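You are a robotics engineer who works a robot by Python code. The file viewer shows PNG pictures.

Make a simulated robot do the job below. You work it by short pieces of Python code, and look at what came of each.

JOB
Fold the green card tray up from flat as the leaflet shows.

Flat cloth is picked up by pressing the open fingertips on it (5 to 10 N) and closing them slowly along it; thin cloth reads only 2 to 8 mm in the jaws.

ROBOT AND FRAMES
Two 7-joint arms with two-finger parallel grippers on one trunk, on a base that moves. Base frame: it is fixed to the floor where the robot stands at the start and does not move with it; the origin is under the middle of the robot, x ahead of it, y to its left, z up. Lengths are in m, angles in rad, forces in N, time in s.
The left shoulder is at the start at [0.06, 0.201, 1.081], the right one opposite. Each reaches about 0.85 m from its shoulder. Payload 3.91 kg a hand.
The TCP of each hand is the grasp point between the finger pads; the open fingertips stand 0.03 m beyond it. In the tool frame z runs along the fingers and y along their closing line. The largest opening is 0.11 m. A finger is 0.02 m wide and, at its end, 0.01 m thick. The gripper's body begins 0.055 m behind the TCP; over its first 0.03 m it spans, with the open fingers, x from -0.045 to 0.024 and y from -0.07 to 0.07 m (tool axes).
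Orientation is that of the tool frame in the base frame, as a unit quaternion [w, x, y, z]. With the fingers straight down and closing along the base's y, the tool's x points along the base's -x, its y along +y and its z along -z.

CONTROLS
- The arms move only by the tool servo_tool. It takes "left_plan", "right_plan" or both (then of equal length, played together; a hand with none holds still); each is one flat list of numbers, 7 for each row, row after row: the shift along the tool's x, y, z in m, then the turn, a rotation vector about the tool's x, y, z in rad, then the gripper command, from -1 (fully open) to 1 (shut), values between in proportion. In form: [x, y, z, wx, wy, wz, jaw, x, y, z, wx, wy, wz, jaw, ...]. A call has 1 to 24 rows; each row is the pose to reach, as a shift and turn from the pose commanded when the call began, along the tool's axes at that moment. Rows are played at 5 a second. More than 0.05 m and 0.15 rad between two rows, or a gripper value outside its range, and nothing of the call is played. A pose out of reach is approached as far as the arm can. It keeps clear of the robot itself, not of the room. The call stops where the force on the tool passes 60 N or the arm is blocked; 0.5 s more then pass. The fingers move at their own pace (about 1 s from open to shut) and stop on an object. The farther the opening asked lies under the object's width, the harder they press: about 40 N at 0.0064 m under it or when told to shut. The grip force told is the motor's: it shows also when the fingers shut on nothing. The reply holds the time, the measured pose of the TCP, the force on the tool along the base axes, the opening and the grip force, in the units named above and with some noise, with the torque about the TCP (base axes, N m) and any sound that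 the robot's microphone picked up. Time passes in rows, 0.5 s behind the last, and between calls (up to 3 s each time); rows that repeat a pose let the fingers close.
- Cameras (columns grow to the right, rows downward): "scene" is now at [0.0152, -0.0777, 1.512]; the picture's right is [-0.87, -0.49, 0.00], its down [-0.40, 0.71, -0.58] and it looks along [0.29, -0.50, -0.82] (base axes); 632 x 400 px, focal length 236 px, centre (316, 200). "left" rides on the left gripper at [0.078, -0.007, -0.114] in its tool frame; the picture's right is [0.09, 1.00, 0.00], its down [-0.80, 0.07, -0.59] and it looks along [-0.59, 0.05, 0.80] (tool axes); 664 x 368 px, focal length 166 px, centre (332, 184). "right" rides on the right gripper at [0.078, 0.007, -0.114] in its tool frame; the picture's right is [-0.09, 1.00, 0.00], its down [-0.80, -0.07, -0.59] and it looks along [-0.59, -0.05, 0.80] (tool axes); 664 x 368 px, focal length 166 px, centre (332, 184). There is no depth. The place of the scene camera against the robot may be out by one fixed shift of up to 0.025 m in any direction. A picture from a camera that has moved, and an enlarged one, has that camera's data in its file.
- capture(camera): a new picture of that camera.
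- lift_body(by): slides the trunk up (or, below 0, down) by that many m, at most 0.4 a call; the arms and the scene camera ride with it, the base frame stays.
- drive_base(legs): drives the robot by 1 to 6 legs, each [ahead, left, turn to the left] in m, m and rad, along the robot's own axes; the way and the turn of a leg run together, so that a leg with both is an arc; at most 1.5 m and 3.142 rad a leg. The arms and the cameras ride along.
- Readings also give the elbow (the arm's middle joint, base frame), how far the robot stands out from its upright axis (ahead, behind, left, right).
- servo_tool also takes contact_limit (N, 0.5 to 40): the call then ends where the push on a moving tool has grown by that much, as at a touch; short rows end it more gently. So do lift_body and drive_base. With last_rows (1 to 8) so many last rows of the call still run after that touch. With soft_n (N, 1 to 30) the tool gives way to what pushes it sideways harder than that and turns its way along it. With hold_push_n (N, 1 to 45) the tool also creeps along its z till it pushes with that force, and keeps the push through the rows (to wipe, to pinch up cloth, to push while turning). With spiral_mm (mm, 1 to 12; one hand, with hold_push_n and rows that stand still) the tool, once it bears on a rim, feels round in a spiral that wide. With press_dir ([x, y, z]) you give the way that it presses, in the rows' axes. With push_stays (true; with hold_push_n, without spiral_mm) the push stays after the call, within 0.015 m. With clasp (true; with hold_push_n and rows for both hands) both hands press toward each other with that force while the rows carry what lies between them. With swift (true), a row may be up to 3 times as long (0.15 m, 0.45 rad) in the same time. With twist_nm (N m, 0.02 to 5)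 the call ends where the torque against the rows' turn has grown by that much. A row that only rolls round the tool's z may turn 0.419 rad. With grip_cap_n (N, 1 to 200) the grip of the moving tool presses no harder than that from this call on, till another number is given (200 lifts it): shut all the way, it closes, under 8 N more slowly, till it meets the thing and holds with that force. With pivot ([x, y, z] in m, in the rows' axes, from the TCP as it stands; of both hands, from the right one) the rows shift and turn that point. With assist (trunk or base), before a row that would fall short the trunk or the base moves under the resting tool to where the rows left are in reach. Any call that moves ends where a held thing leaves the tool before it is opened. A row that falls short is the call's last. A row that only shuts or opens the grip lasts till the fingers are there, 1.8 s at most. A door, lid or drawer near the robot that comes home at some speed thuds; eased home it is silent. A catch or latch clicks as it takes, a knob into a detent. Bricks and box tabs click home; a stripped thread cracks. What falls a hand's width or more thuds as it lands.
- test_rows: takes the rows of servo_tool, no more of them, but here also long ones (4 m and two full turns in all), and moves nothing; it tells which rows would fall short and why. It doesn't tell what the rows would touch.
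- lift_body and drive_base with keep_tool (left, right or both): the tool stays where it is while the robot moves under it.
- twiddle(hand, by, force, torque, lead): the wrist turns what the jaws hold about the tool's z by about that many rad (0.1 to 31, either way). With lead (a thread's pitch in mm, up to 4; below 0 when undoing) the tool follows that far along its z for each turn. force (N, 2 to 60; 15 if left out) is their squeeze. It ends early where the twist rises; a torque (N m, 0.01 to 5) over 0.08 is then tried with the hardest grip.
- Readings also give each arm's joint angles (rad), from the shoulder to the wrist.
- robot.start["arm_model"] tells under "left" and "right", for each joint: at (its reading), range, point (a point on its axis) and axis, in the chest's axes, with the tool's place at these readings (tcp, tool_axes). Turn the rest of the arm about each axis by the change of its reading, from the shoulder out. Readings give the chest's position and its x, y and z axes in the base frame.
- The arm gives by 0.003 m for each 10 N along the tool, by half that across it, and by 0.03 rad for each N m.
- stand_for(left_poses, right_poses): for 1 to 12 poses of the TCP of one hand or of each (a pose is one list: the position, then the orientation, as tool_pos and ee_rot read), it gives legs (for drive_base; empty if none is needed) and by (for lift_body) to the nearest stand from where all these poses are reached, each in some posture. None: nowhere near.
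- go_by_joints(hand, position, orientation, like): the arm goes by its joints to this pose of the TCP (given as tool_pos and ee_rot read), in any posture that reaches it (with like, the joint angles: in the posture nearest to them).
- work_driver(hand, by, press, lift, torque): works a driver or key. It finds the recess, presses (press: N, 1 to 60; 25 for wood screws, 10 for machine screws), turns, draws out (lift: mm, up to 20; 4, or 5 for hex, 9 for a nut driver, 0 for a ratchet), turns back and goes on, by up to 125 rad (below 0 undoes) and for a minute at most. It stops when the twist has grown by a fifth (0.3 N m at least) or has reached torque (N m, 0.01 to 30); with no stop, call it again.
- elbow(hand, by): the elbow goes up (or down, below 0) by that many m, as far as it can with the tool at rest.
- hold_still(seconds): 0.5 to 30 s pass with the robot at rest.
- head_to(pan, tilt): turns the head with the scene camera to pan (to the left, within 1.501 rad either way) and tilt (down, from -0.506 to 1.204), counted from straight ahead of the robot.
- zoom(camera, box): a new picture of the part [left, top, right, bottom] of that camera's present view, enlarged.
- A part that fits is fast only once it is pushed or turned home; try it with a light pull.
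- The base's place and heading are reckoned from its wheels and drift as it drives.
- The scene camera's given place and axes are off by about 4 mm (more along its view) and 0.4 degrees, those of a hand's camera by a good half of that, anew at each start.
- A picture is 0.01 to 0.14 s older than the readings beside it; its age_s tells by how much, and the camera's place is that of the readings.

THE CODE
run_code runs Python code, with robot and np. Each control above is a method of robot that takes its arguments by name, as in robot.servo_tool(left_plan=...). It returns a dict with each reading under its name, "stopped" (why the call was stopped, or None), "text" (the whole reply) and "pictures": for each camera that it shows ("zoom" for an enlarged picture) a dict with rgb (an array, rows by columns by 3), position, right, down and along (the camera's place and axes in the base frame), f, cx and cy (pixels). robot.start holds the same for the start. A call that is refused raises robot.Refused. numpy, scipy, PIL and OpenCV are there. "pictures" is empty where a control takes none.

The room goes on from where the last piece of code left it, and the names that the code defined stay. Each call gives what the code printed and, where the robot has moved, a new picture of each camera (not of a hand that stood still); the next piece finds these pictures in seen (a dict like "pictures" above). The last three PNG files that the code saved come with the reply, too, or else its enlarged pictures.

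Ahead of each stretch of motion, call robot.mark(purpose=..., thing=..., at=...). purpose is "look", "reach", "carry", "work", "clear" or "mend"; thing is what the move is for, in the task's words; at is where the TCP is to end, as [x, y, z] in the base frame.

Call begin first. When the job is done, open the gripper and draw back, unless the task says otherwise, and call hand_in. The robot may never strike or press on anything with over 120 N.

Request:
begin()

```text
The code runs in /workdir/runs/start0.
t: 0.0
left_tool_pos: [0.3762, -0.0283, 1.1417]
left_ee_rot: [-0.002, 0.0, 1.0, 0.001]
left_contact_force: [-1.0, 0.0, -0.6]
left_wrist_torque: [0.01, -0.01, 0.01]
left_width: 0.1102
left_finger_force: 0.2
left_joint angles: [-0.808, 0.476, -0.054, 1.52, -0.23, 1.396, 0.827]
left_elbow: [0.1671, 0.1969, 1.4006]
right_tool_pos: [0.3362, -0.4193, 1.134]
right_ee_rot: [0.0, -0.001, 1.0, 0.0]
right_contact_force: [0.0, -0.1, 0.6]
right_wrist_torque: [0.02, -0.02, 0.01]
right_width: 0.1099
right_finger_force: 0.1
right_joint angles: [0.384, -0.04, -0.014, 1.674, -0.328, 1.377, -0.356]
right_elbow: [0.0464, -0.3106, 1.399]
trunk travel left (down, up): [-0.525, 0.065]
robot x, y, heading: [-0.0041, 0.0015, -0.001]
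stands out: [0.429, 0.287, 0.298, 0.49]
chest position: [0.0016, -0.0005, 1.0809]
chest axes: [[1.0, 0.0, -0.0012], [0.0, 1.0, 0.0009], [0.0012, -0.0009, 1.0]]
head pan, tilt: [-1.054, 0.953]
at 0 s; pictures: scene, right, left
```

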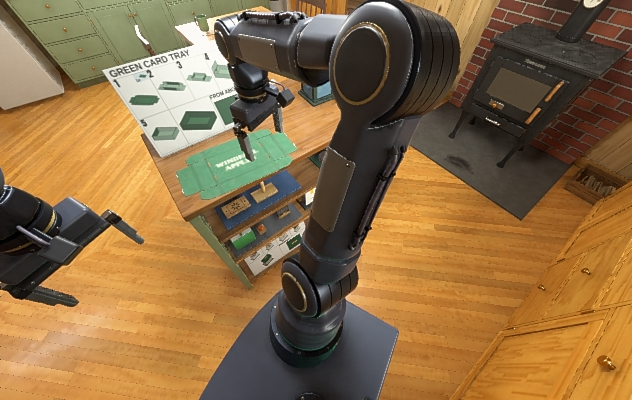

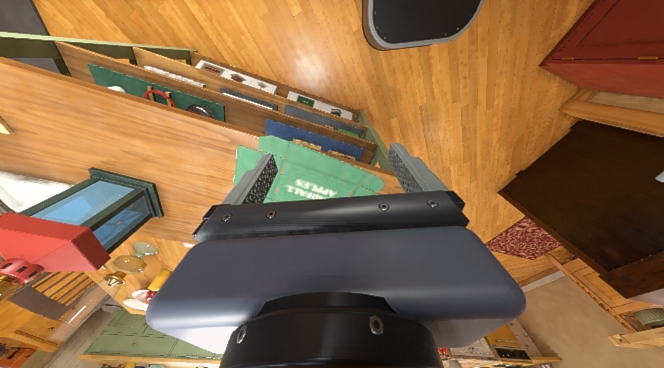

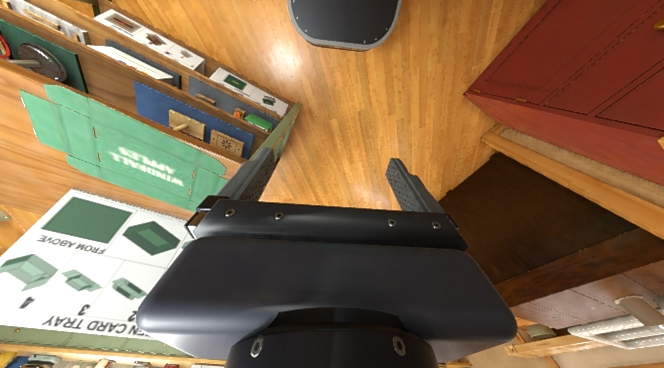

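```python
from PIL import Image
import os
print(robot.start.keys())
for k,v in robot.start['pictures'].items():
    print(k,{a:b for a,b in v.items() if a!='rgb'})
z=robot.zoom(camera='scene',box=[95,35,255,165])
Image.fromarray(z['pictures']['zoom']['rgb']).save('a.png')
print(z['pictures']['zoom']['rgb'].shape)
z2=robot.zoom(camera='scene',box=[165,115,315,210])
Image.fromarray(z2['pictures']['zoom']['rgb']).save('b.png')
z3=robot.zoom(camera='left',box=[0,180,200,340])
Image.fromarray(z3['pictures']['zoom']['rgb'][::-1,::-1]).save('c.png')
print(robot.start['arm_model'])
```

```text
dict_keys(['stopped', 'text', 't', 'left_tool_pos', 'left_ee_rot', 'left_contact_force', 'left_wrist_torque', 'left_width', 'left_finger_force', 'left_joint angles', 'left_elbow', 'right_tool_pos', 'right_ee_rot', 'right_contact_force', 'right_wrist_torque', 'right_width', 'right_finger_force', 'right_joint angles', 'right_elbow', 'trunk travel left (down, up)', 'robot x, y, heading', 'stands out', 'chest position', 'chest axes', 'head pan, tilt', 'pictures', 'arm_model'])
scene {'position': array([ 0.0152, -0.0777,  1.512 ]), 'right': array([-8.696e-01, -4.938e-01,  6.000e-04]), 'down': array([-0.4031,  0.7092, -0.5783]), 'along': array([ 0.2852, -0.5031, -0.8158]), 'f': 236.0, 'cx': 316.0, 'cy': 200.0, 'age_s': 0.035}
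right {'position': array([ 0.2582, -0.4126,  1.2484]), 'right': array([0.0892, 0.996 , 0.0023]), 'down': array([ 0.8007, -0.073 ,  0.5947]), 'along': array([ 0.5924, -0.0512, -0.8039]), 'f': 166.5, 'cx': 332.0, 'cy': 184.0, 'age_s': 0.039}
left {'position': array([ 0.2984, -0.035 ,  1.256 ]), 'right': array([-0.0883,  0.9961,  0.0015]), 'down': array([0.8005, 0.0701, 0.5952]), 'along': array([ 0.5927,  0.0538, -0.8036]), 'f': 166.5, 'cx': 332.0, 'cy': 184.0, 'age_s': 0.04}
(400, 632, 3)
{'left': {'at': [-0.80879, 0.4756, -0.05393, 1.52001, -0.23073, 1.39609, 0.82676], 'range': [[-2.25147, 2.25147], [-1.46608, 2.05949], [-2.56563, 2.56563], [0.03491, 2.6529], [-2.86234, 2.86234], [-2.00713, 2.00713], [-3.00197, 3.00197]], 'point': [[0.0589, 0.1471, -0.151], [0.0587, 0.2024, 0.0001], [0.0906, 0.2019, 0.0963], [0.1652, 0.2006, 0.3209], [0.2318, 0.1282, 0.3037], [0.3734, -0.0255, 0.2672], [0.3735, -0.0256, 0.1972]], 'axis': [[-0.0011, 0.3438, 0.9391], [0.7237, 0.6483, -0.2365], [-0.315, 0.0055, -0.9491], [0.6896, 0.6884, -0.2249], [-0.6673, 0.7246, 0.1722], [0.7356, 0.6774, 0.0003], [-0.0014, 0.001, 1.0]], 'slides': [False, False, False, False, False, False, False], 'tcp': [0.3736, -0.0257, 0.0622], 'tool_axes': [[-1.0, -0.0002, -0.0014], [-0.0001, 1.0, -0.001], [0.0014, -0.001, -1.0]]}, 'right': {'at': [0.38345, -0.04032, -0.01414, 1.67412, -0.32812, 1.37759, -0.35535], 'range': [[-2.25147, 2.25147], [-1.46608, 2.05949], [-2.56563, 2.56563], [0.03491, 2.6529], [-2.86234, 2.86234], [-2.00713, 2.00713], [-3.00197, 3.00197]], 'point': [[0.0589, -0.1453, -0.1508], [0.0587, -0.2004, 0.0005], [0.0548, -0.2336, 0.0962], [0.0457, -0.3111, 0.3196], [0.1376, -0.3452, 0.3006], [0.3328, -0.4177, 0.2602], [0.3329, -0.4177, 0.1902]], 'axis': [[0.0011, 0.342, -0.9397], [0.3738, 0.8714, 0.3176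], [-0.0385, -0.3276, 0.9441], [0.3869, 0.8662, 0.3163], [0.9204, -0.3416, -0.1903], [0.348, 0.9375, -0.0001], [0.0016, -0.0007, -1.0]], 'slides': [False, False, False, False, False, False, False], 'tcp': [0.3332, -0.4178, 0.0552], 'tool_axes': [[-1.0, 0.0001, -0.0016], [0.0001, 1.0, -0.0007], [0.0016, -0.0007, -1.0]]}}
at 0 s; pictures: a.png, b.png, c.png
```

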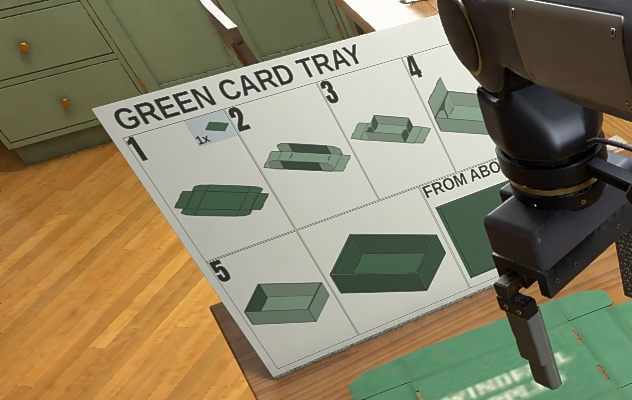

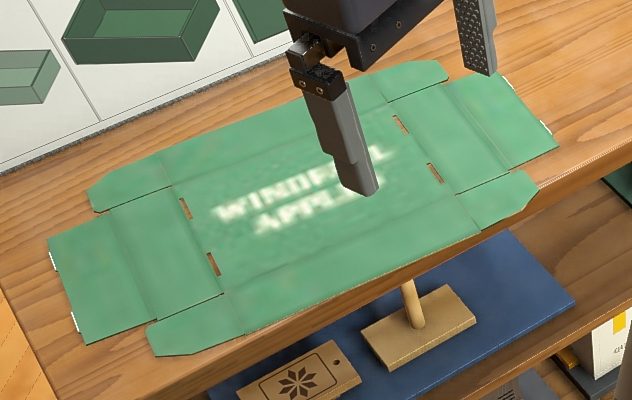

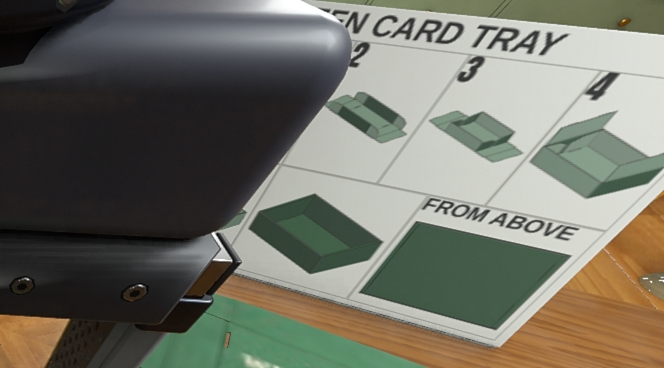

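```python
def zs(cam,box,name,flip=False):
    z=robot.zoom(camera=cam,box=box)['pictures']['zoom']
    im=z['rgb'][::-1,::-1] if flip else z['rgb']
    Image.fromarray(im).save(name)
    return z
zs('scene',[130,65,190,110],'a.png')
zs('scene',[175,50,235,95],'b.png')
zs('scene',[145,100,220,150],'c.png')
```

```text
at 0 s; pictures: a.png, b.png, c.png
```

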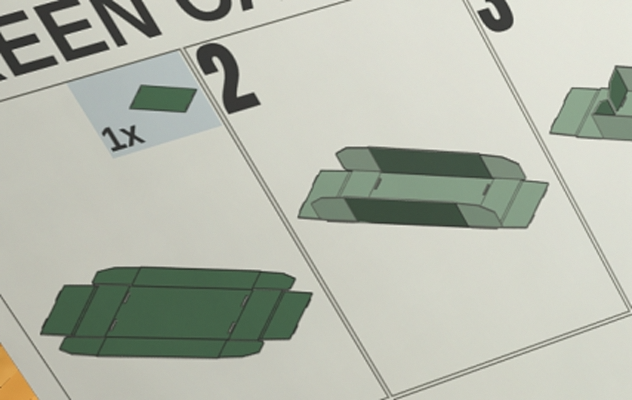

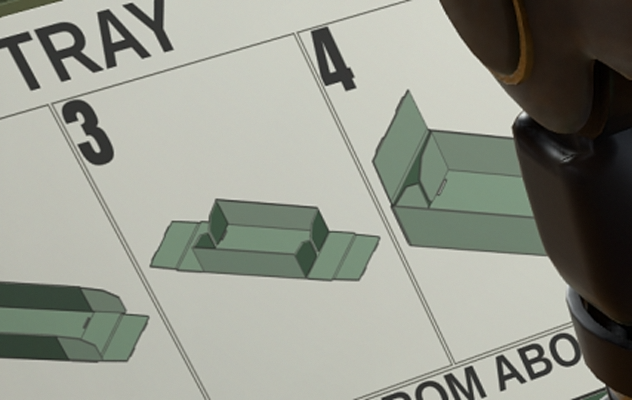

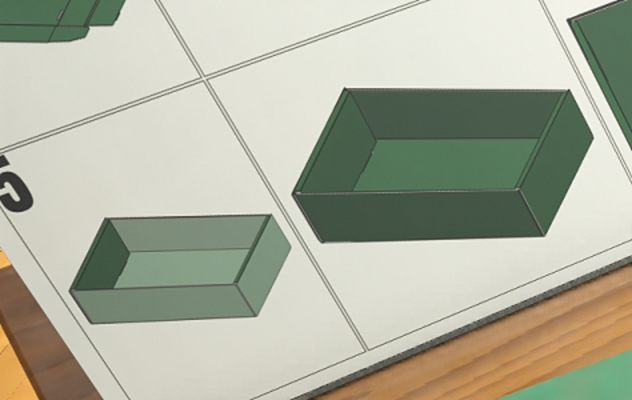

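```python
zs('left',[-0,245,66,300],'a.png',True)
zs('left',[40,255,110,305],'b.png',True)
zs('left',[90,255,160,310],'c.png',True)
```

```text
at 0 s; pictures: a.png, b.png, c.png
```

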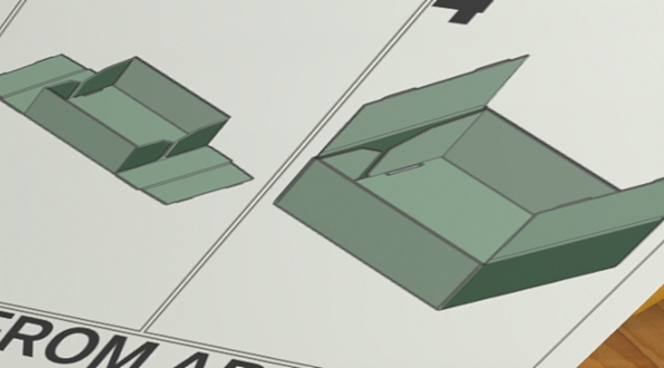

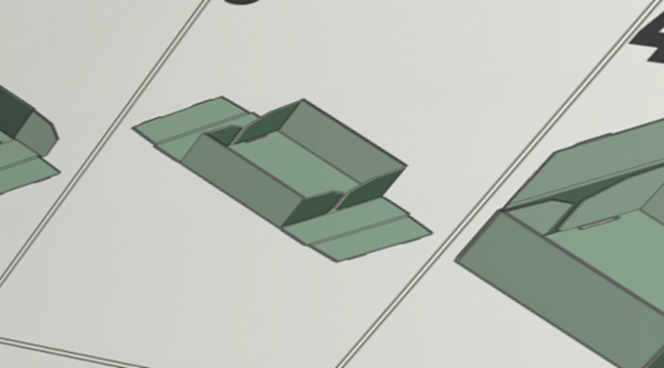

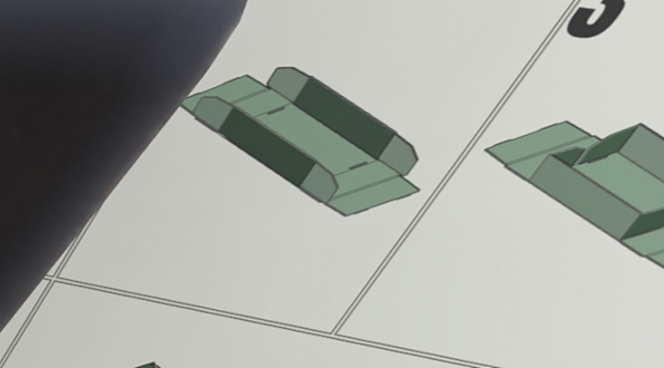

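```python
Z1=zs('scene',[170,145,240,205],'a.png')
Z2=zs('left',[10,70,240,215],'b.png')
Z3=zs('right',[225,120,395,215],'c.png')
for z in (Z1,Z2,Z3): print({a:b for a,b in z.items() if a!='rgb'})
```

```text
{'position': array([ 0.0152, -0.0777,  1.512 ]), 'right': array([-8.696e-01, -4.938e-01,  6.000e-04]), 'down': array([-0.4031,  0.7092, -0.5783]), 'along': array([ 0.2852, -0.5031, -0.8158]), 'f': 1573.1, 'cx': 1056.0, 'cy': 366.7, 'age_s': 0.035}
{'position': array([ 0.2984, -0.035 ,  1.256 ]), 'right': array([-0.0883,  0.9961,  0.0015]), 'down': array([0.8005, 0.0701, 0.5952]), 'along': array([ 0.5927,  0.0538, -0.8036]), 'f': 422.6, 'cx': 842.6, 'cy': 289.3, 'age_s': 0.04}
{'position': array([ 0.2582, -0.4126,  1.2484]), 'right': array([0.0892, 0.996 , 0.0023]), 'down': array([ 0.8007, -0.073 ,  0.5947]), 'along': array([ 0.5924, -0.0512, -0.8039]), 'f': 645.0, 'cx': 417.2, 'cy': 247.9, 'age_s': 0.039}
at 0 s; pictures: a.png, b.png, c.png
```

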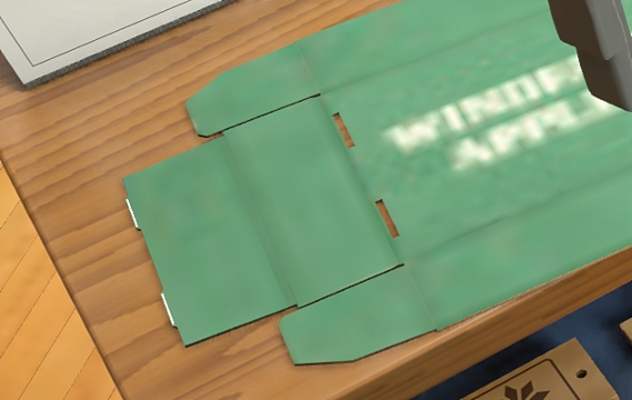

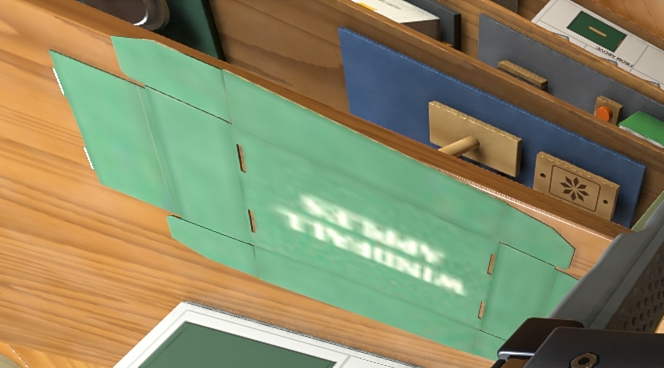

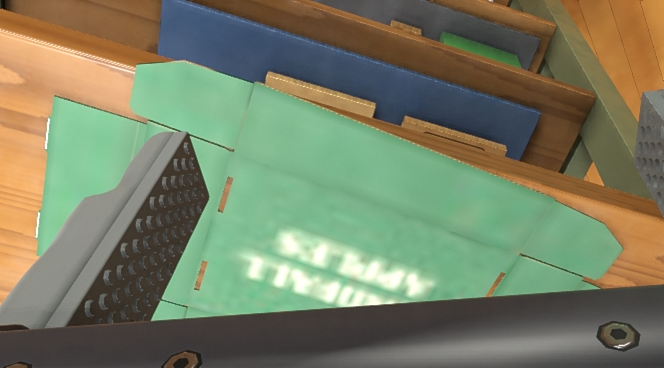

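```python
import cv2
from scipy.spatial.transform import Rotation as Rot
def ray(p,u,v):
    d=p['along']+p['right']*(u-p['cx'])/p['f']+p['down']*(v-p['cy'])/p['f']
    return np.array(p['position']),d/np.linalg.norm(d)
def onz(p,u,v,z):
    o,d=ray(p,u,v); return o+d*(z-o[2])/d[2]
def tri(obs):
    A=np.zeros((3,3));b=np.zeros(3)
    for p,u,v in obs:
        o,d=ray(p,u,v);M=np.eye(3)-np.outer(d,d);A+=M;b+=M@o
    X=np.linalg.solve(A,b)
    res=[np.linalg.norm(np.cross(X-ray(p,u,v)[0],ray(p,u,v)[1])) for p,u,v in obs]
    return X,np.round(res,4)
def proj(p,X):
    d=np.asarray(X)-p['position']
    R=np.array([p['right'],p['down'],p['along']])
    c=d@np.linalg.inv(R)
    return np.stack([p['cx']+p['f']*c[...,0]/c[...,2],p['cy']+p['f']*c[...,1]/c[...,2]],-1)
Z4=zs('scene',[240,120,310,180],'a.png')
# slots at the +x+y end (seen from scene left) and at the other end
print(tri([(Z1,344,130),(Z2,482,310)]))
print(tri([(Z1,387,218),(Z2,491,264),(Z3,496,284)]))
print(tri([(Z1,403,264),(Z2,499,242),(Z3,521,255)]))
print(tri([(Z1,295,364),(Z2,574,249),(Z3,622,247)]))
print(tri([(Z2,241,157),(Z3,226,194)]))
print(tri([(Z2,252,220),(Z3,200,275)]))
print(tri([(Z2,50,50),(Z3,55,97)]))
print(tri([(Z2,112,37),(Z3,137,65)]))
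```

```text
(array([ 0.62304116, -0.39618486,  0.90647675]), array([0.0045, 0.0045]))
(array([ 0.57440352, -0.37763281,  0.88407123]), array([0.0107, 0.0032, 0.008 ]))
(array([ 0.5470044 , -0.35924658,  0.88395238]), array([0.01  , 0.0037, 0.0067]))
(array([ 0.54978316, -0.28703291,  0.88159265]), array([0.0107, 0.0037, 0.0077]))
(array([ 0.47466958, -0.55974664,  0.87983672]), array([0.001, 0.001]))
(array([ 0.54156205, -0.59753673,  0.8789954 ]), array([0.0008, 0.0008]))
(array([ 0.39786552, -0.64473829,  0.87952829]), array([0.0009, 0.0009]))
(array([ 0.38359228, -0.58858706,  0.87935526]), array([0.0015, 0.0015]))
at 0 s; pictures: a.png
```

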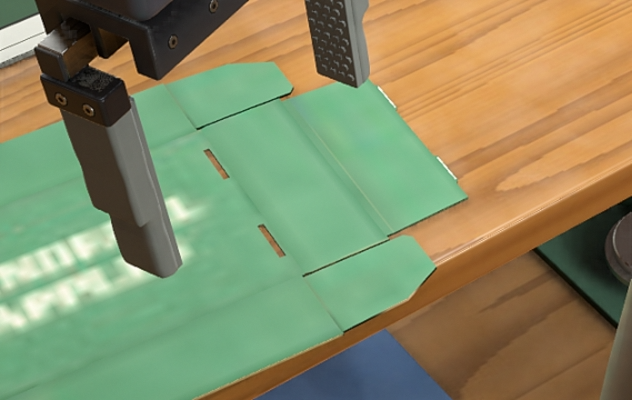

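```python
def ortho(p,c,ang,z,W=0.56,H=0.32,res=0.0005,shift=np.zeros(3)):
    # picture x = -u ... (u along ang)
    u=np.array([np.cos(ang),np.sin(ang),0]);v=np.array([-np.sin(ang),np.cos(ang),0])
    xs=(np.arange(int(W/res))-W/res/2)*res; ys=-(np.arange(int(H/res))-H/res/2)*res
    X=np.array([c[0],c[1],z])+xs[None,:,None]*u+ys[:,None,None]*v
    uv=proj(p,X-shift).astype(np.float32)
    return cv2.remap(p['rgb'],uv[...,0],uv[...,1],cv2.INTER_CUBIC)
ang=np.arctan2(-0.37763+0.55974,0.5744-0.47467); print(ang,np.degrees(ang))
ZS=zs('scene',[165,115,315,210],'tmp.png')
c=(0.555,-0.482)
o1=ortho(ZS,c,ang,0.88);o2=ortho(Z2,c,ang,0.88);o3=ortho(Z3,c,ang,0.88)
for n,o in zip('abc',(o1,o2,o3)): Image.fromarray(o).save(n+'.png')
```

```text
1.0697698646906513 61.293298297055465
at 0 s; pictures: a.png, b.png, c.png
```

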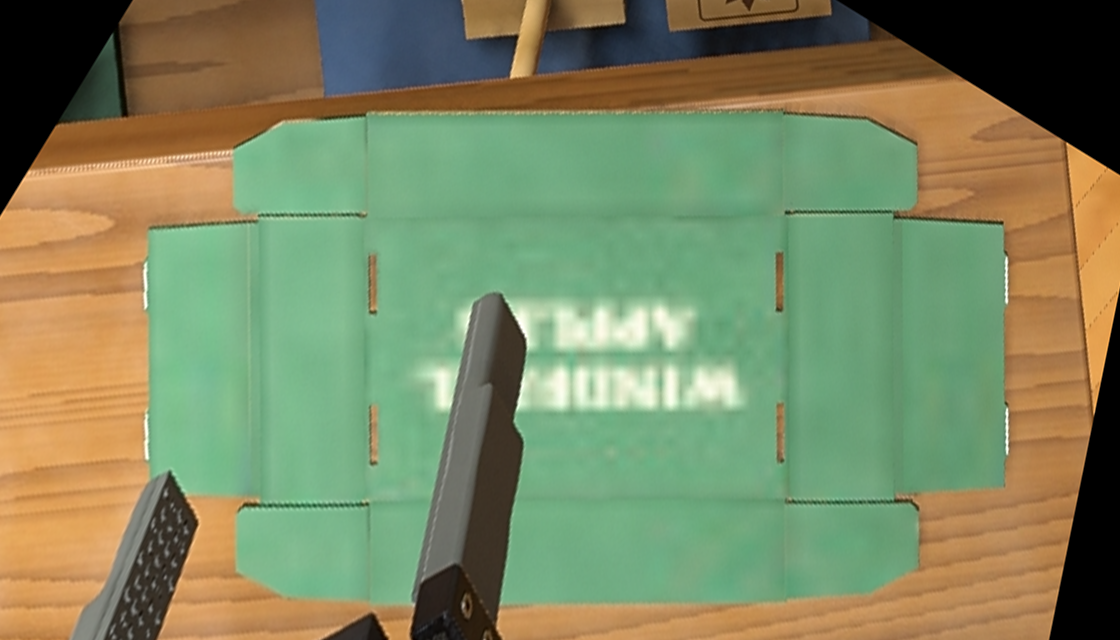

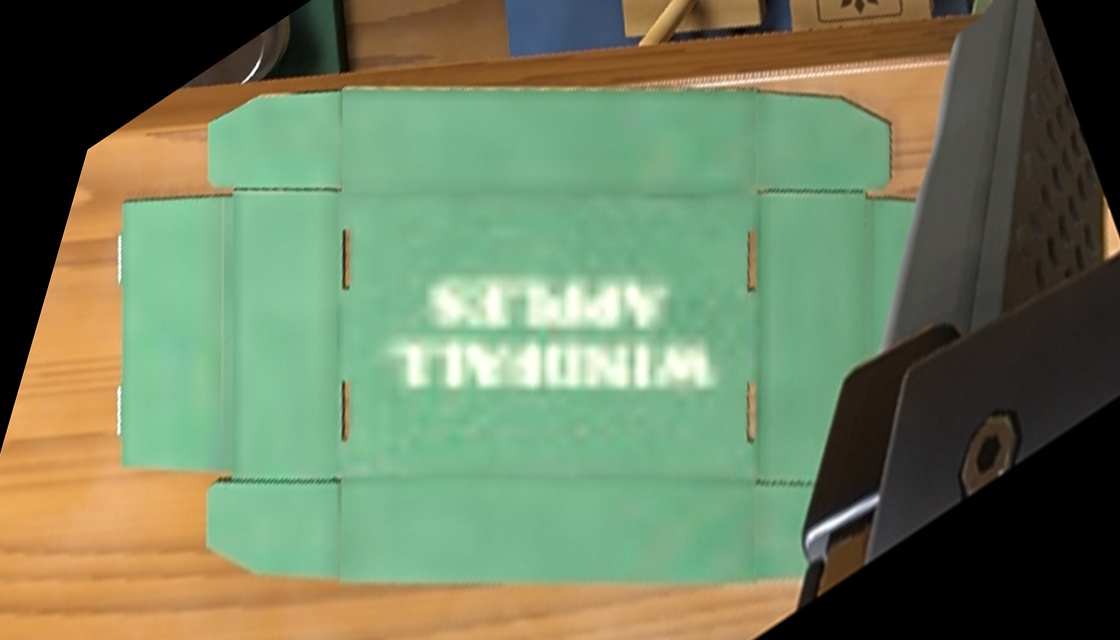

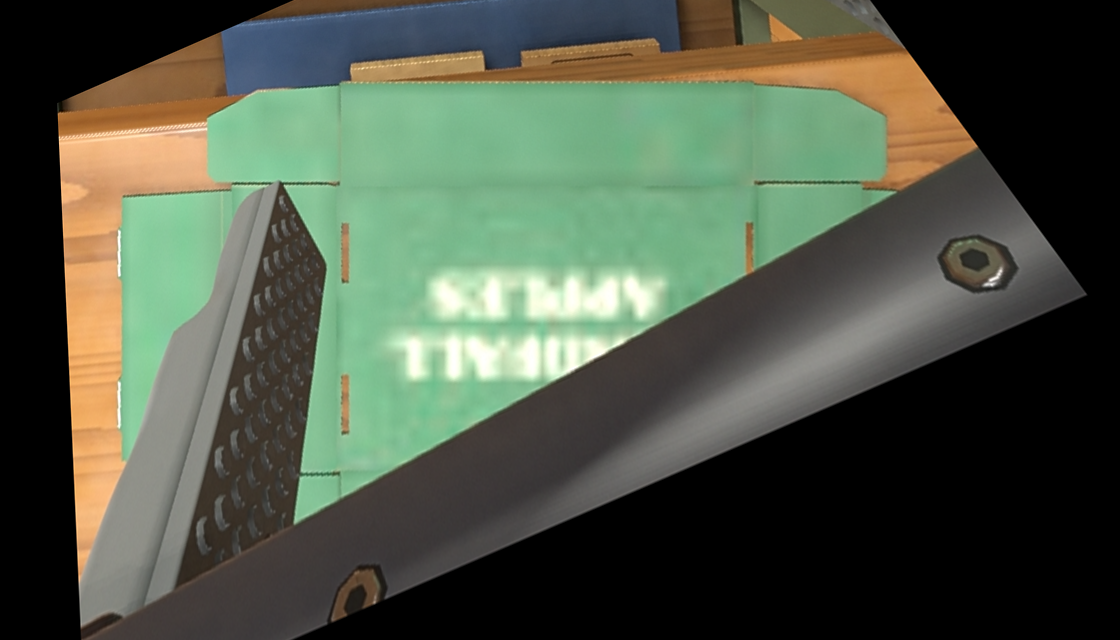

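```python
zs('left',[375,145,455,215],'a.png')
zs('scene',[0,180,170,320],'b.png')
zs('scene',[215,60,305,170],'c.png')
ZL=robot.zoom(camera='left',box=[0,180,200,340])['pictures']['zoom']
ZSL=robot.zoom(camera='scene',box=[95,35,255,165])['pictures']['zoom']
# scene camera shift from slots
print(onz(Z2,185,302,0.878), onz(Z1,25,88,0.878))
```

```text
[ 0.66014483 -0.75167297  0.878     ] [ 0.83823334 -0.34872586  0.878     ]
at 0 s; pictures: a.png, b.png, c.png
```

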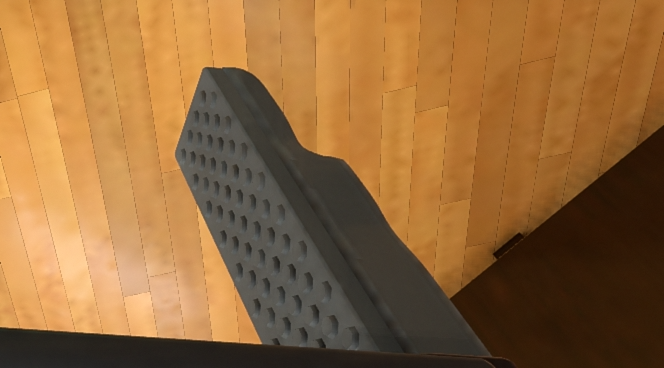

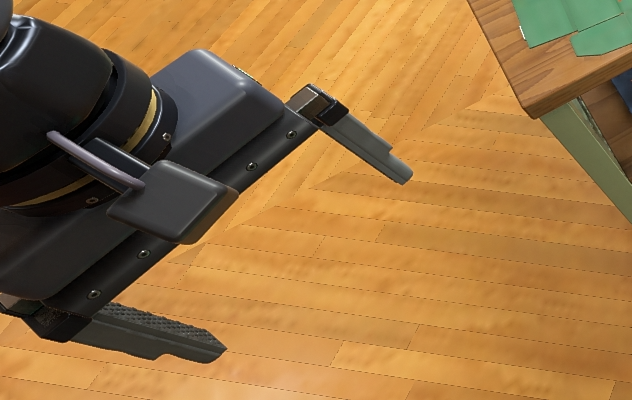

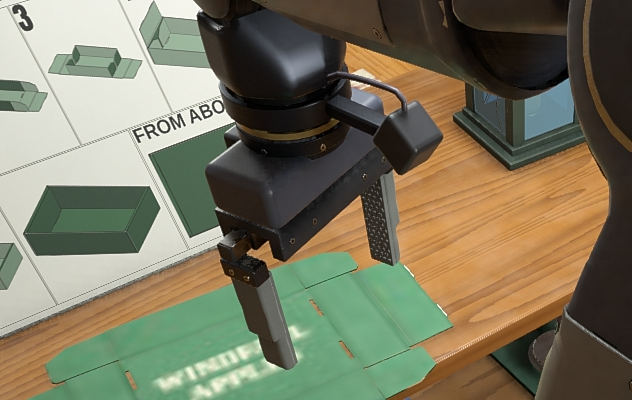

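```python
hd=ang-np.pi/2
ctr=np.array([0.559,-0.490])
tgt=ctr-0.48*np.array([np.cos(hd),np.sin(hd)])
x0,y0,h0=robot.start['robot x, y, heading']
th=hd-h0
d=tgt-np.array([x0,y0]); d=np.array([[np.cos(h0),np.sin(h0)],[-np.sin(h0),np.cos(h0)]])@d
V=np.array([[np.sin(th)/th,-(1-np.cos(th))/th],[(1-np.cos(th))/th,np.sin(th)/th]])
al=np.linalg.solve(V,d); print(tgt,al,th)
robot.mark(purpose='reach',thing='green card tray',at=[0.45,-0.47,1.14])
r=robot.drive_base(legs=[[float(al[0]),float(al[1]),float(th)]])
print(r['text'])
robot.mark(purpose='look',thing='green card tray',at=[0.45,-0.47,1.14])
r=robot.head_to(pan=0.0,tilt=0.98)
print(r['text'])
```

```text
[ 0.13799681 -0.25944348] [ 0.20458291 -0.21975323] -0.5000264621042453
t: 2.6
left_tool_pos: [0.4673, -0.4684, 1.1411]
left_ee_rot: [-0.001, 0.251, 0.968, 0.001]
left_contact_force: [0.4, -0.1, -0.4]
left_wrist_torque: [0.02, 0.0, 0.0]
left_width: 0.1102
left_finger_force: 0.3
left_joint angles: [-0.808, 0.476, -0.054, 1.52, -0.23, 1.398, 0.827]
left_elbow: [0.3949, -0.1698, 1.4015]
right_tool_pos: [0.2415, -0.7919, 1.1339]
right_ee_rot: [-0.001, 0.25, 0.968, 0.001]
right_contact_force: [-0.6, -0.7, 0.4]
right_wrist_torque: [0.01, 0.03, 0.01]
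right_width: 0.1099
right_finger_force: 0.1
right_joint angles: [0.384, -0.04, -0.016, 1.672, -0.328, 1.379, -0.356]
right_elbow: [0.0449, -0.5588, 1.401]
trunk travel left (down, up): [-0.525, 0.065]
robot x, y, heading: [0.1521, -0.2615, -0.507]
stands out: [0.429, 0.287, 0.298, 0.49]
chest position: [0.1528, -0.2632, 1.0808]
chest axes: [[0.8744, -0.4851, -0.0011], [0.4851, 0.8744, 0.0008], [0.0005, -0.0013, 1.0]]
head pan, tilt: [-1.054, 0.953]
t: 4.3
left_tool_pos: [0.4674, -0.4684, 1.141]
left_ee_rot: [-0.001, 0.251, 0.968, 0.001]
left_contact_force: [0.3, -0.6, 1.0]
left_wrist_torque: [-0.03, 0.02, 0.01]
left_width: 0.1102
left_finger_force: 0.1
left_joint angles: [-0.808, 0.476, -0.054, 1.52, -0.23, 1.398, 0.827]
left_elbow: [0.396, -0.1702, 1.4024]
right_tool_pos: [0.2416, -0.7919, 1.1338]
right_ee_rot: [-0.001, 0.25, 0.968, 0.001]
right_contact_force: [0.8, 0.3, -0.1]
right_wrist_torque: [-0.01, -0.01, 0.0]
right_width: 0.1099
right_finger_force: 0.0
right_joint angles: [0.384, -0.04, -0.016, 1.672, -0.328, 1.379, -0.356]
right_elbow: [0.0449, -0.5588, 1.401]
trunk travel left (down, up): [-0.525, 0.065]
robot x, y, heading: [0.1521, -0.2613, -0.507]
stands out: [0.429, 0.287, 0.298, 0.49]
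chest position: [0.1529, -0.2633, 1.0808]
chest axes: [[0.8745, -0.4851, -0.0012], [0.4851, 0.8745, 0.0009], [0.0006, -0.0014, 1.0]]
head pan, tilt: [-0.002, 0.981]
at 4 s; pictures: scene, right, left
```

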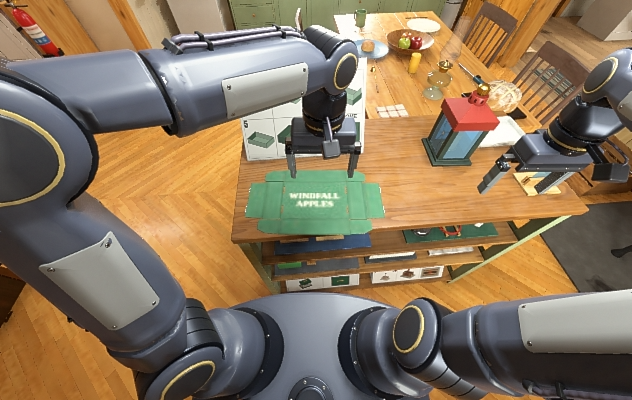

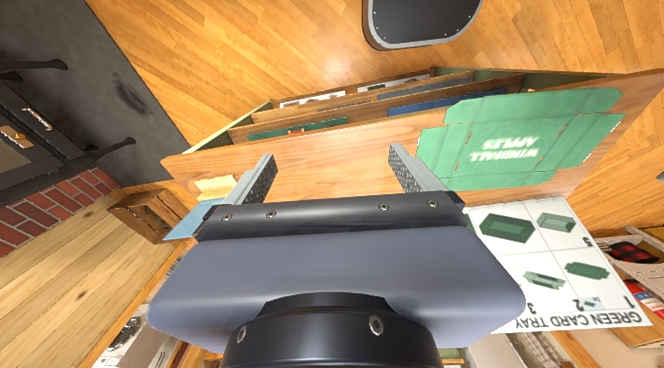

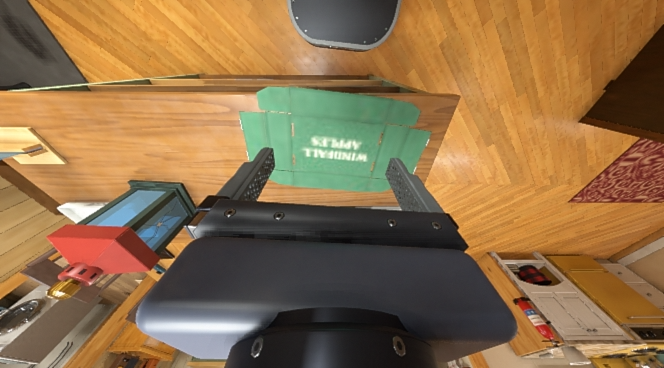

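```python
def Zm(cam,box): return robot.zoom(camera=cam,box=box)['pictures']['zoom']
PS=Zm('scene',[235,150,395,250]);PL=Zm('left',[232,80,440,196]);PR=Zm('right',[410,78,630,200])
c=(0.559,-0.490)
A=ang-np.pi   # picture right = robot right, picture up = forward
for n,p in zip('abc',(PS,PL,PR)): Image.fromarray(ortho(p,c,A,0.88)).save(n+'.png')
for p in (PS,PL,PR): print({a:b for a,b in p.items() if a!='rgb'})
```

```text
{'position': array([ 0.201 , -0.2909,  1.5096]), 'right': array([-0.486 , -0.874 , -0.0009]), 'down': array([-0.7263,  0.4044, -0.5558]), 'along': array([ 0.4862, -0.2694, -0.8313]), 'f': 932.1, 'cx': 319.9, 'cy': 200.0, 'age_s': 0.042}
{'position': array([ 0.3964, -0.4367,  1.2548]), 'right': array([0.4064, 0.9137, 0.0021]), 'down': array([ 0.7351, -0.3283,  0.5931]), 'along': array([ 0.5426, -0.2396, -0.8052]), 'f': 528.3, 'cx': 319.3, 'cy': 329.9, 'age_s': 0.047}
{'position': array([ 0.1773, -0.7477,  1.2481]), 'right': array([0.5614, 0.8275, 0.001 ]), 'down': array([ 0.666 , -0.4527,  0.5929]), 'along': array([ 0.491 , -0.3322, -0.8053]), 'f': 502.3, 'cx': -235.1, 'cy': 319.7, 'age_s': 0.046}
at 4 s; pictures: a.png, b.png, c.png
```

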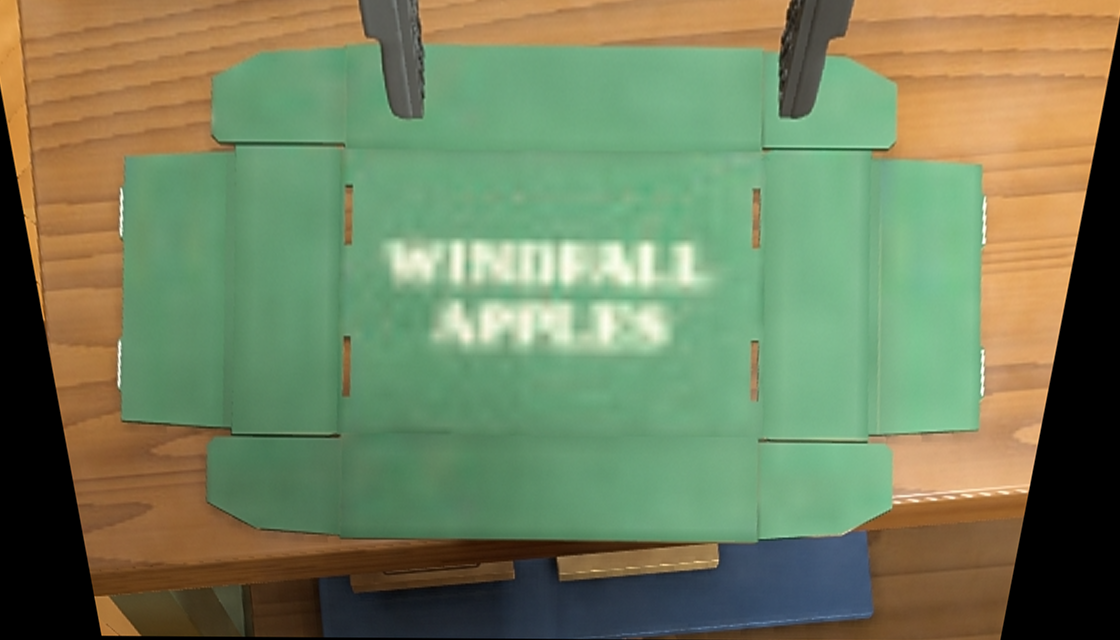

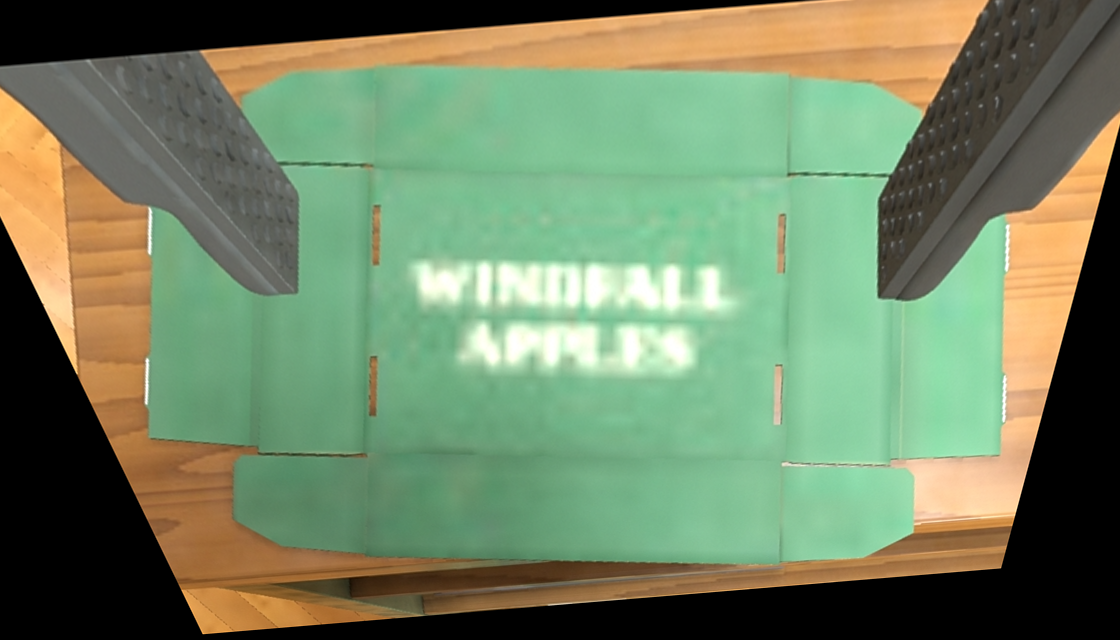

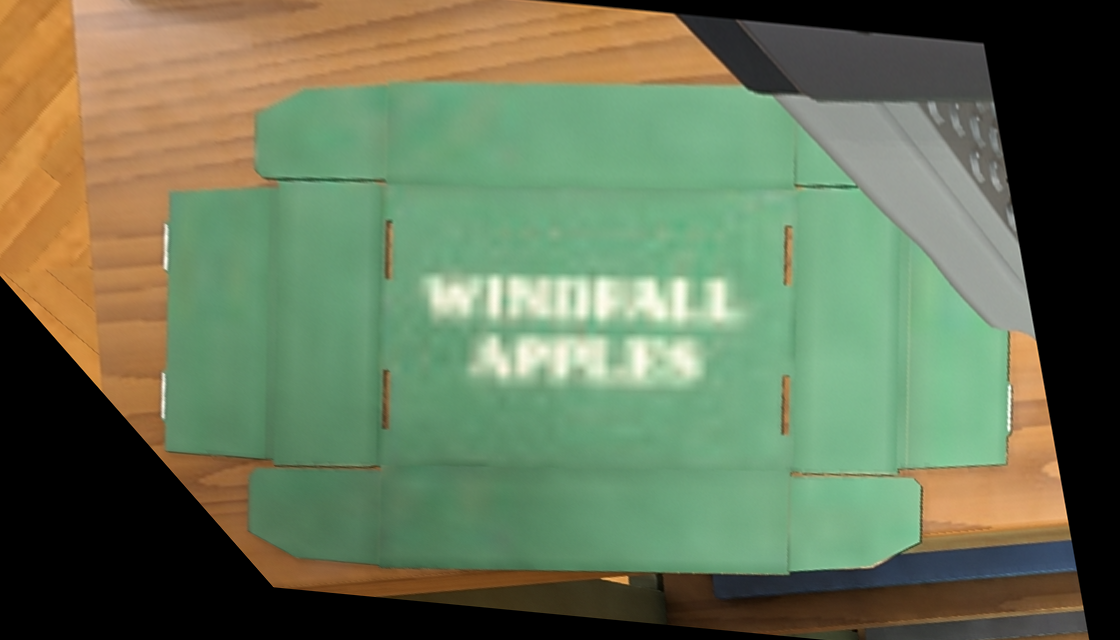

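```python
def q2R(q): return Rot.from_quat([q[1],q[2],q[3],q[0]]).as_matrix()
def R2q(R):
    q=Rot.from_matrix(R).as_quat(); return [float(q[3]),float(q[0]),float(q[1]),float(q[2])]
def opx(px,py,c=c,A=A,z=0.88,W=0.56,H=0.32,res=0.0005):
    u=np.array([np.cos(A),np.sin(A),0]);v=np.array([-np.sin(A),np.cos(A),0])
    return np.array([c[0],c[1],z])+(px*res-W/2)*u-(py*res-H/2)*v
L_=[(376,235),(373,386),(781,243),(778,395)];R_=[(389,249),(386,399),(788,255),(785,405)]
for a,b in zip(L_,R_):
    print(tri([(PL,*proj(PL,opx(*a))),(PR,*proj(PR,opx(*b)))]))
st=robot.hold_still(seconds=0.5) if False else r
ims=[]
for h in ('left','right'):
    P=np.array(r[h+'_tool_pos']);R=q2R(r[h+'_ee_rot']);w=r[h+'_width']
    row=[]
    for s,box in ((-1,[250,138,298,178]),(1,[372,138,420,178])):
        z=Zm(h,box);im=z['rgb'].copy()
        for x in (-0.01,0.01):
            uv=proj(z,P+R@np.array([x,s*w/2,0.03])); print(h,s,x,uv.round(1),z['f'])
            cv2.circle(im,tuple(int(round(t)) for t in uv),2,(255,0,0),-1)
        row.append(im)
    ims.append(np.hstack(row))
Image.fromarray(np.vstack(ims)).save('a.png')
```

```text
(array([ 0.64071902, -0.42825355,  0.8752152 ]), array([0.0028, 0.0028]))
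(array([ 0.57503566, -0.39009618,  0.87447538]), array([0.0028, 0.0028]))
(array([ 0.53872751, -0.60510447,  0.87680027]), array([0.0024, 0.0024]))
(array([ 0.47264872, -0.56737474,  0.87656162]), array([0.0022, 0.0022]))
left -1 -0.01 [344.  249.9] 1532.0
left -1 0.01 [321.4  76.1] 1532.0
left 1 -0.01 [224.7 326.1] 1532.0
left 1 0.01 [277.7 164.4] 1532.0
right -1 -0.01 [379.1 326.8] 1532.0
right -1 0.01 [325.6 165.8] 1532.0
right 1 -0.01 [253.2 249.4] 1532.0
right 1 0.01 [274.5  76.3] 1532.0
at 4 s; pictures: a.png
```

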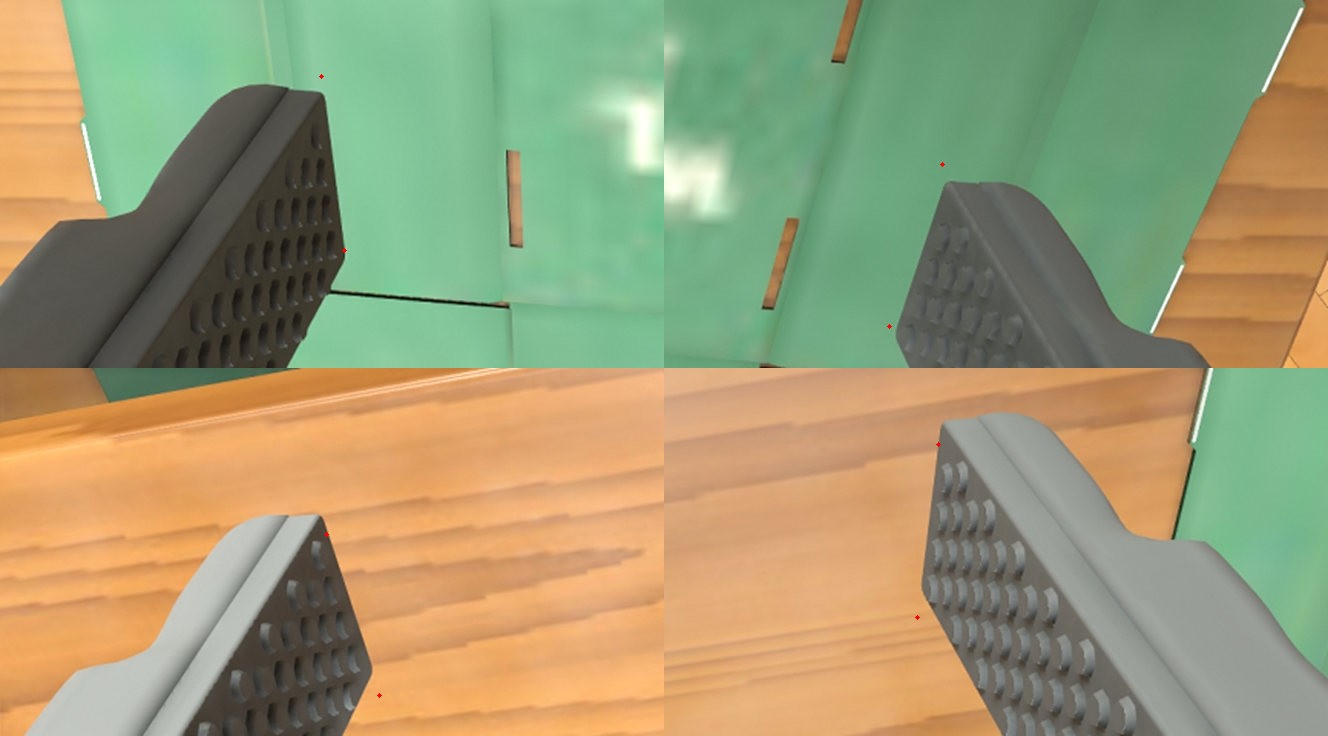

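```python
CORR={'left':(-0.00042,-0.00132,0.00085),'right':(0.0,0.0024,0.0017),'scene':(0,0,0)}
SSH=np.zeros(3)
def fix(cam,p):
    p=dict(p);a,b,cc=CORR[cam]
    p['position']=np.array(p['position'])+a*p['right']+b*p['down']+cc*p['along']+(SSH if cam=='scene' else 0)
    return p
PLc,PRc=fix('left',PL),fix('right',PR)
pts=[]
for a,b in zip(L_,R_):
    X,e=tri([(PLc,*proj(PL,opx(*a))),(PRc,*proj(PR,opx(*b)))]);pts.append(X);print(X,e)
pts=np.array(pts)
print(np.linalg.norm(pts[0]-pts[2]),np.linalg.norm(pts[1]-pts[3]),np.linalg.norm(pts[0]-pts[1]))
for z in (0.874,0.877,0.880):
    for nm,p0,p,S in (('L',PL,PLc,L_),('R',PR,PRc,R_),('S',PS,PS,[(349,215),(346,366),(757,218),(755,370)])):
        Q=np.array([onz(p,*proj(p0,opx(*a)),z) for a in S])
        dY=(Q[0]+Q[1]-Q[2]-Q[3])/2
        print(z,nm,Q.mean(0).round(4),np.degrees(np.arctan2(dY[1],dY[0])).round(2),np.linalg.norm(dY).round(4))
```

```text
[ 0.64123629 -0.42935301  0.87485722] [0.0009 0.0009]
[ 0.57531636 -0.39137733  0.87461683] [0.0009 0.0009]
[ 0.53926792 -0.60606036  0.87652268] [0.0006 0.0006]
[ 0.47325213 -0.56827141  0.87647158] [0.0003 0.0003]
0.20402404097764218 0.20423531645490267 0.07607658450419835
0.874 L [ 0.5585 -0.4996  0.874 ] 60.09 0.205
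0.874 R [ 0.558  -0.4977  0.874 ] 60.43 0.2028
0.874 S [ 0.5767 -0.495   0.874 ] 60.8 0.2062
0.877 L [ 0.5572 -0.4991  0.877 ] 60.09 0.2034
0.877 R [ 0.555  -0.4998  0.877 ] 60.43 0.2012
0.877 S [ 0.5749 -0.494   0.877 ] 60.8 0.2052
0.88 L [ 0.5559 -0.4986  0.88  ] 60.09 0.2018
0.88 R [ 0.5519 -0.5018  0.88  ] 60.43 0.1996
0.88 S [ 0.5732 -0.493   0.88  ] 60.8 0.2043
at 4 s; pictures: none, as the robot has not moved
```

```python
TO=np.array([0.5573,-0.4988,0.8735]); TH=np.radians(60.26-90)
def RT(): return Rot.from_euler('z',TH).as_matrix()
def W(p): return TO+RT()@np.asarray(p,float)
def T(p): return RT().T@(np.asarray(p,float)-TO)
SSH=np.array([0.5573-0.5758,-0.4988+0.4945,0.0])
def rx(d): return Rot.from_euler('x',d,degrees=True).as_matrix()
def ry(d): return Rot.from_euler('y',d,degrees=True).as_matrix()
def rz(d): return Rot.from_euler('z',d,degrees=True).as_matrix()
DOWN=np.diag([-1.,1,-1])
def jaw(w): return float(np.clip(1-2*w/0.11,-1,1))
S={'r':r}
def cur(h):
    r=S['r']; return np.array(r[h+'_tool_pos']),q2R(r[h+'_ee_rot'])
def curT(h):
    p,R=cur(h); return T(p),RT().T@R
def tcp(tip,R,s=0,w=0,x=0): return np.asarray(tip,float)-R@np.array([x,s*w/2,0.03])
def tipT(h,s=0,x=0):
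    p,R=curT(h); return p+R@np.array([x,s*S['r'][h+'_width']/2,0.03])
def rows(h,poses):
    p0,R0=curT(h); out=[]
    for p,R,w in poses:
        out+=list(R0.T@(np.asarray(p)-p0))+list(Rot.from_matrix(R0.T@R).as_rotvec())+[jaw(w)]
    return [float(v) for v in out]
def slerp(Ra,Rb,t): return Ra@Rot.from_rotvec(t*Rot.from_matrix(Ra.T@Rb).as_rotvec()).as_matrix()
def bez(P,t):
    P=[np.asarray(p,float) for p in P]
    while len(P)>1: P=[(1-t)*a+t*b for a,b in zip(P[:-1],P[1:])]
    return P[0]
def ease(t,k=0.6): return (1-k)*t+k*(3*t*t-2*t**3)
def path(a,b,n,via=(),rr=(0,1),wr=(0,1),k=0.6):
    out=[]
    for i in range(1,n+1):
        t=i/n; s=ease(t,k)
        f=lambda q: ease(float(np.clip((t-q[0])/(q[1]-q[0]),0,1)),k*0.5)
        out.append((bez([a[0],*via,b[0]],s),slerp(a[1],b[1],f(rr)),a[2]+(b[2]-a[2])*f(wr)))
    return out
WC={'left':0.11,'right':0.11}
def now(h):
    p,R=curT(h); return (p,R,WC[h])
def steps(h,poses):
    ps=[now(h)]+list(poses)
    return (round(max(np.linalg.norm(a[0]-b[0]) for a,b in zip(ps[:-1],ps[1:])),4),round(max(np.linalg.norm(Rot.from_matrix(a[1].T@b[1]).as_rotvec()) for a,b in zip(ps[:-1],ps[1:])),3))
def show(hs=('left','right')):
    r=S['r']
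    for h in hs:
        p,R=curT(h)
        print(h,'tip',(tipT(h)*1000).round(1),'w',r[h+'_width'],'g',r[h+'_finger_force'],'F',(RT().T@np.array(r[h+'_contact_force'])).round(1),'M',(RT().T@np.array(r[h+'_wrist_torque'])).round(2),'z',R[:,2].round(3),'y',R[:,1].round(3))
    print('t',r['t'],'stopped',r['stopped'],[l for l in r['text'].split('\n') if not l.startswith(('left_','right_','t:','trunk travel','robot x','stands','chest','head'))])
def go(left=None,right=None,test=False,**kw):
    a={}
    if left: a['left_plan']=rows('left',left)
    if right: a['right_plan']=rows('right',right)
    if test:
        print([steps(h,p) for h,p in (('left',left),('right',right)) if p])
        print(robot.test_rows(**a)['text']); return
    S['r']=robot.servo_tool(**a,**kw)
    if left: WC['left']=left[-1][2]
    if right: WC['right']=right[-1][2]
    show([h for h,p in (('left',left),('right',right)) if p])
    return S['r']
def mark(purpose,at,thing='green card tray'): robot.mark(purpose=purpose,thing=thing,at=[float(v) for v in W(at)])
sc=fix('scene',seen['scene'])
for nm,uv in (('lantern',(423,140)),('lantern',(433,166)),('lantern',(470,166)),('leaflet bl',(247,160)),('tableFL',(232,239)),('tableFR',(589,208)),('tableBL',(243,148))):
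    print(nm,T(onz(sc,*uv,0.8735)).round(3))
print(T(tri([(sc,453,130),(fix('left',seen['left']),126,227)])[0]))
print(curT('left')[0],curT('right')[0])
RL=rx(-15)@rz(-90)@DOWN
RR=ry(2.2)@rz(90)@DOWN
print(RL[:,2],RL[:,0],RR[:,1],RR[:,2])
Lh=(tcp([0,0.05,0.016],RL),RL,0.05)
Rh=(tcp([0.131,-0.06,0.016],RR,-1,0.11),RR,0.11)
pl=path(now('left'),Lh,18,via=[(-0.03,0.09,0.22)],rr=(0,0.85))
pr=path(now('right'),Rh,18,via=[(-0.08,-0.16,0.26),(0.07,-0.08,0.17)],rr=(0,0.85))
go(pl,pr,test=True)
```

```text
lantern [ 0.285 -0.418  0.   ]
lantern [ 0.15  -0.421  0.   ]
lantern [ 0.152 -0.554  0.   ]
leaflet bl [0.172 0.251 0.   ]
tableFL [-0.141  0.24   0.   ]
tableFR [-0.022 -0.868  0.   ]
tableBL [0.234 0.277 0.   ]
[ 0.14157888 -0.41227713  0.16259673]
[-0.09313923 -0.01820036  0.2675    ] [-0.12872106 -0.41110216  0.2603    ]
[ 0.         -0.25881905 -0.96592583] [-2.22044605e-16  9.65925826e-01 -2.58819045e-01] [-9.99262916e-01  2.22044605e-16  3.83878091e-02] [-0.03838781  0.         -0.99926292]
[(np.float64(0.0192), np.float64(0.12)), (np.float64(0.0378), np.float64(0.117))]
every row is in reach
at 4 s; pictures: scene
```

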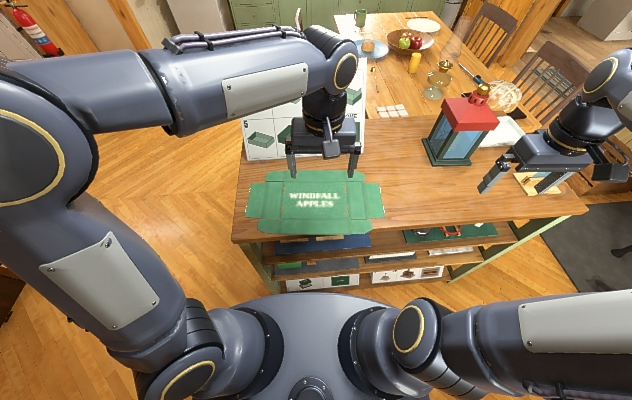

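```python
mark('reach',Rh[0])
go(pl,pr)
```

```text
left tip [-1.6 50.4 18.3] w 0.0501 g 0.2 F [ 0.1 -0.4  0.1] M [-0.    0.02  0.01] z [-0.002 -0.26  -0.966] y [ 1.    -0.002 -0.002]
right tip [ 77.6 -59.1  19.3] w 0.1099 g 0.0 F [0.2 0.6 0.4] M [-0.02  0.01  0.  ] z [-0.038  0.002 -0.999] y [-0.999  0.002  0.038]
t 9.0 stopped None ["left joints allow a turn about the tool's z of: [2.443, -5.061]", "right joints allow a turn about the tool's z of: [4.887, -2.269]"]
at 9 s; pictures: scene, right, left
```

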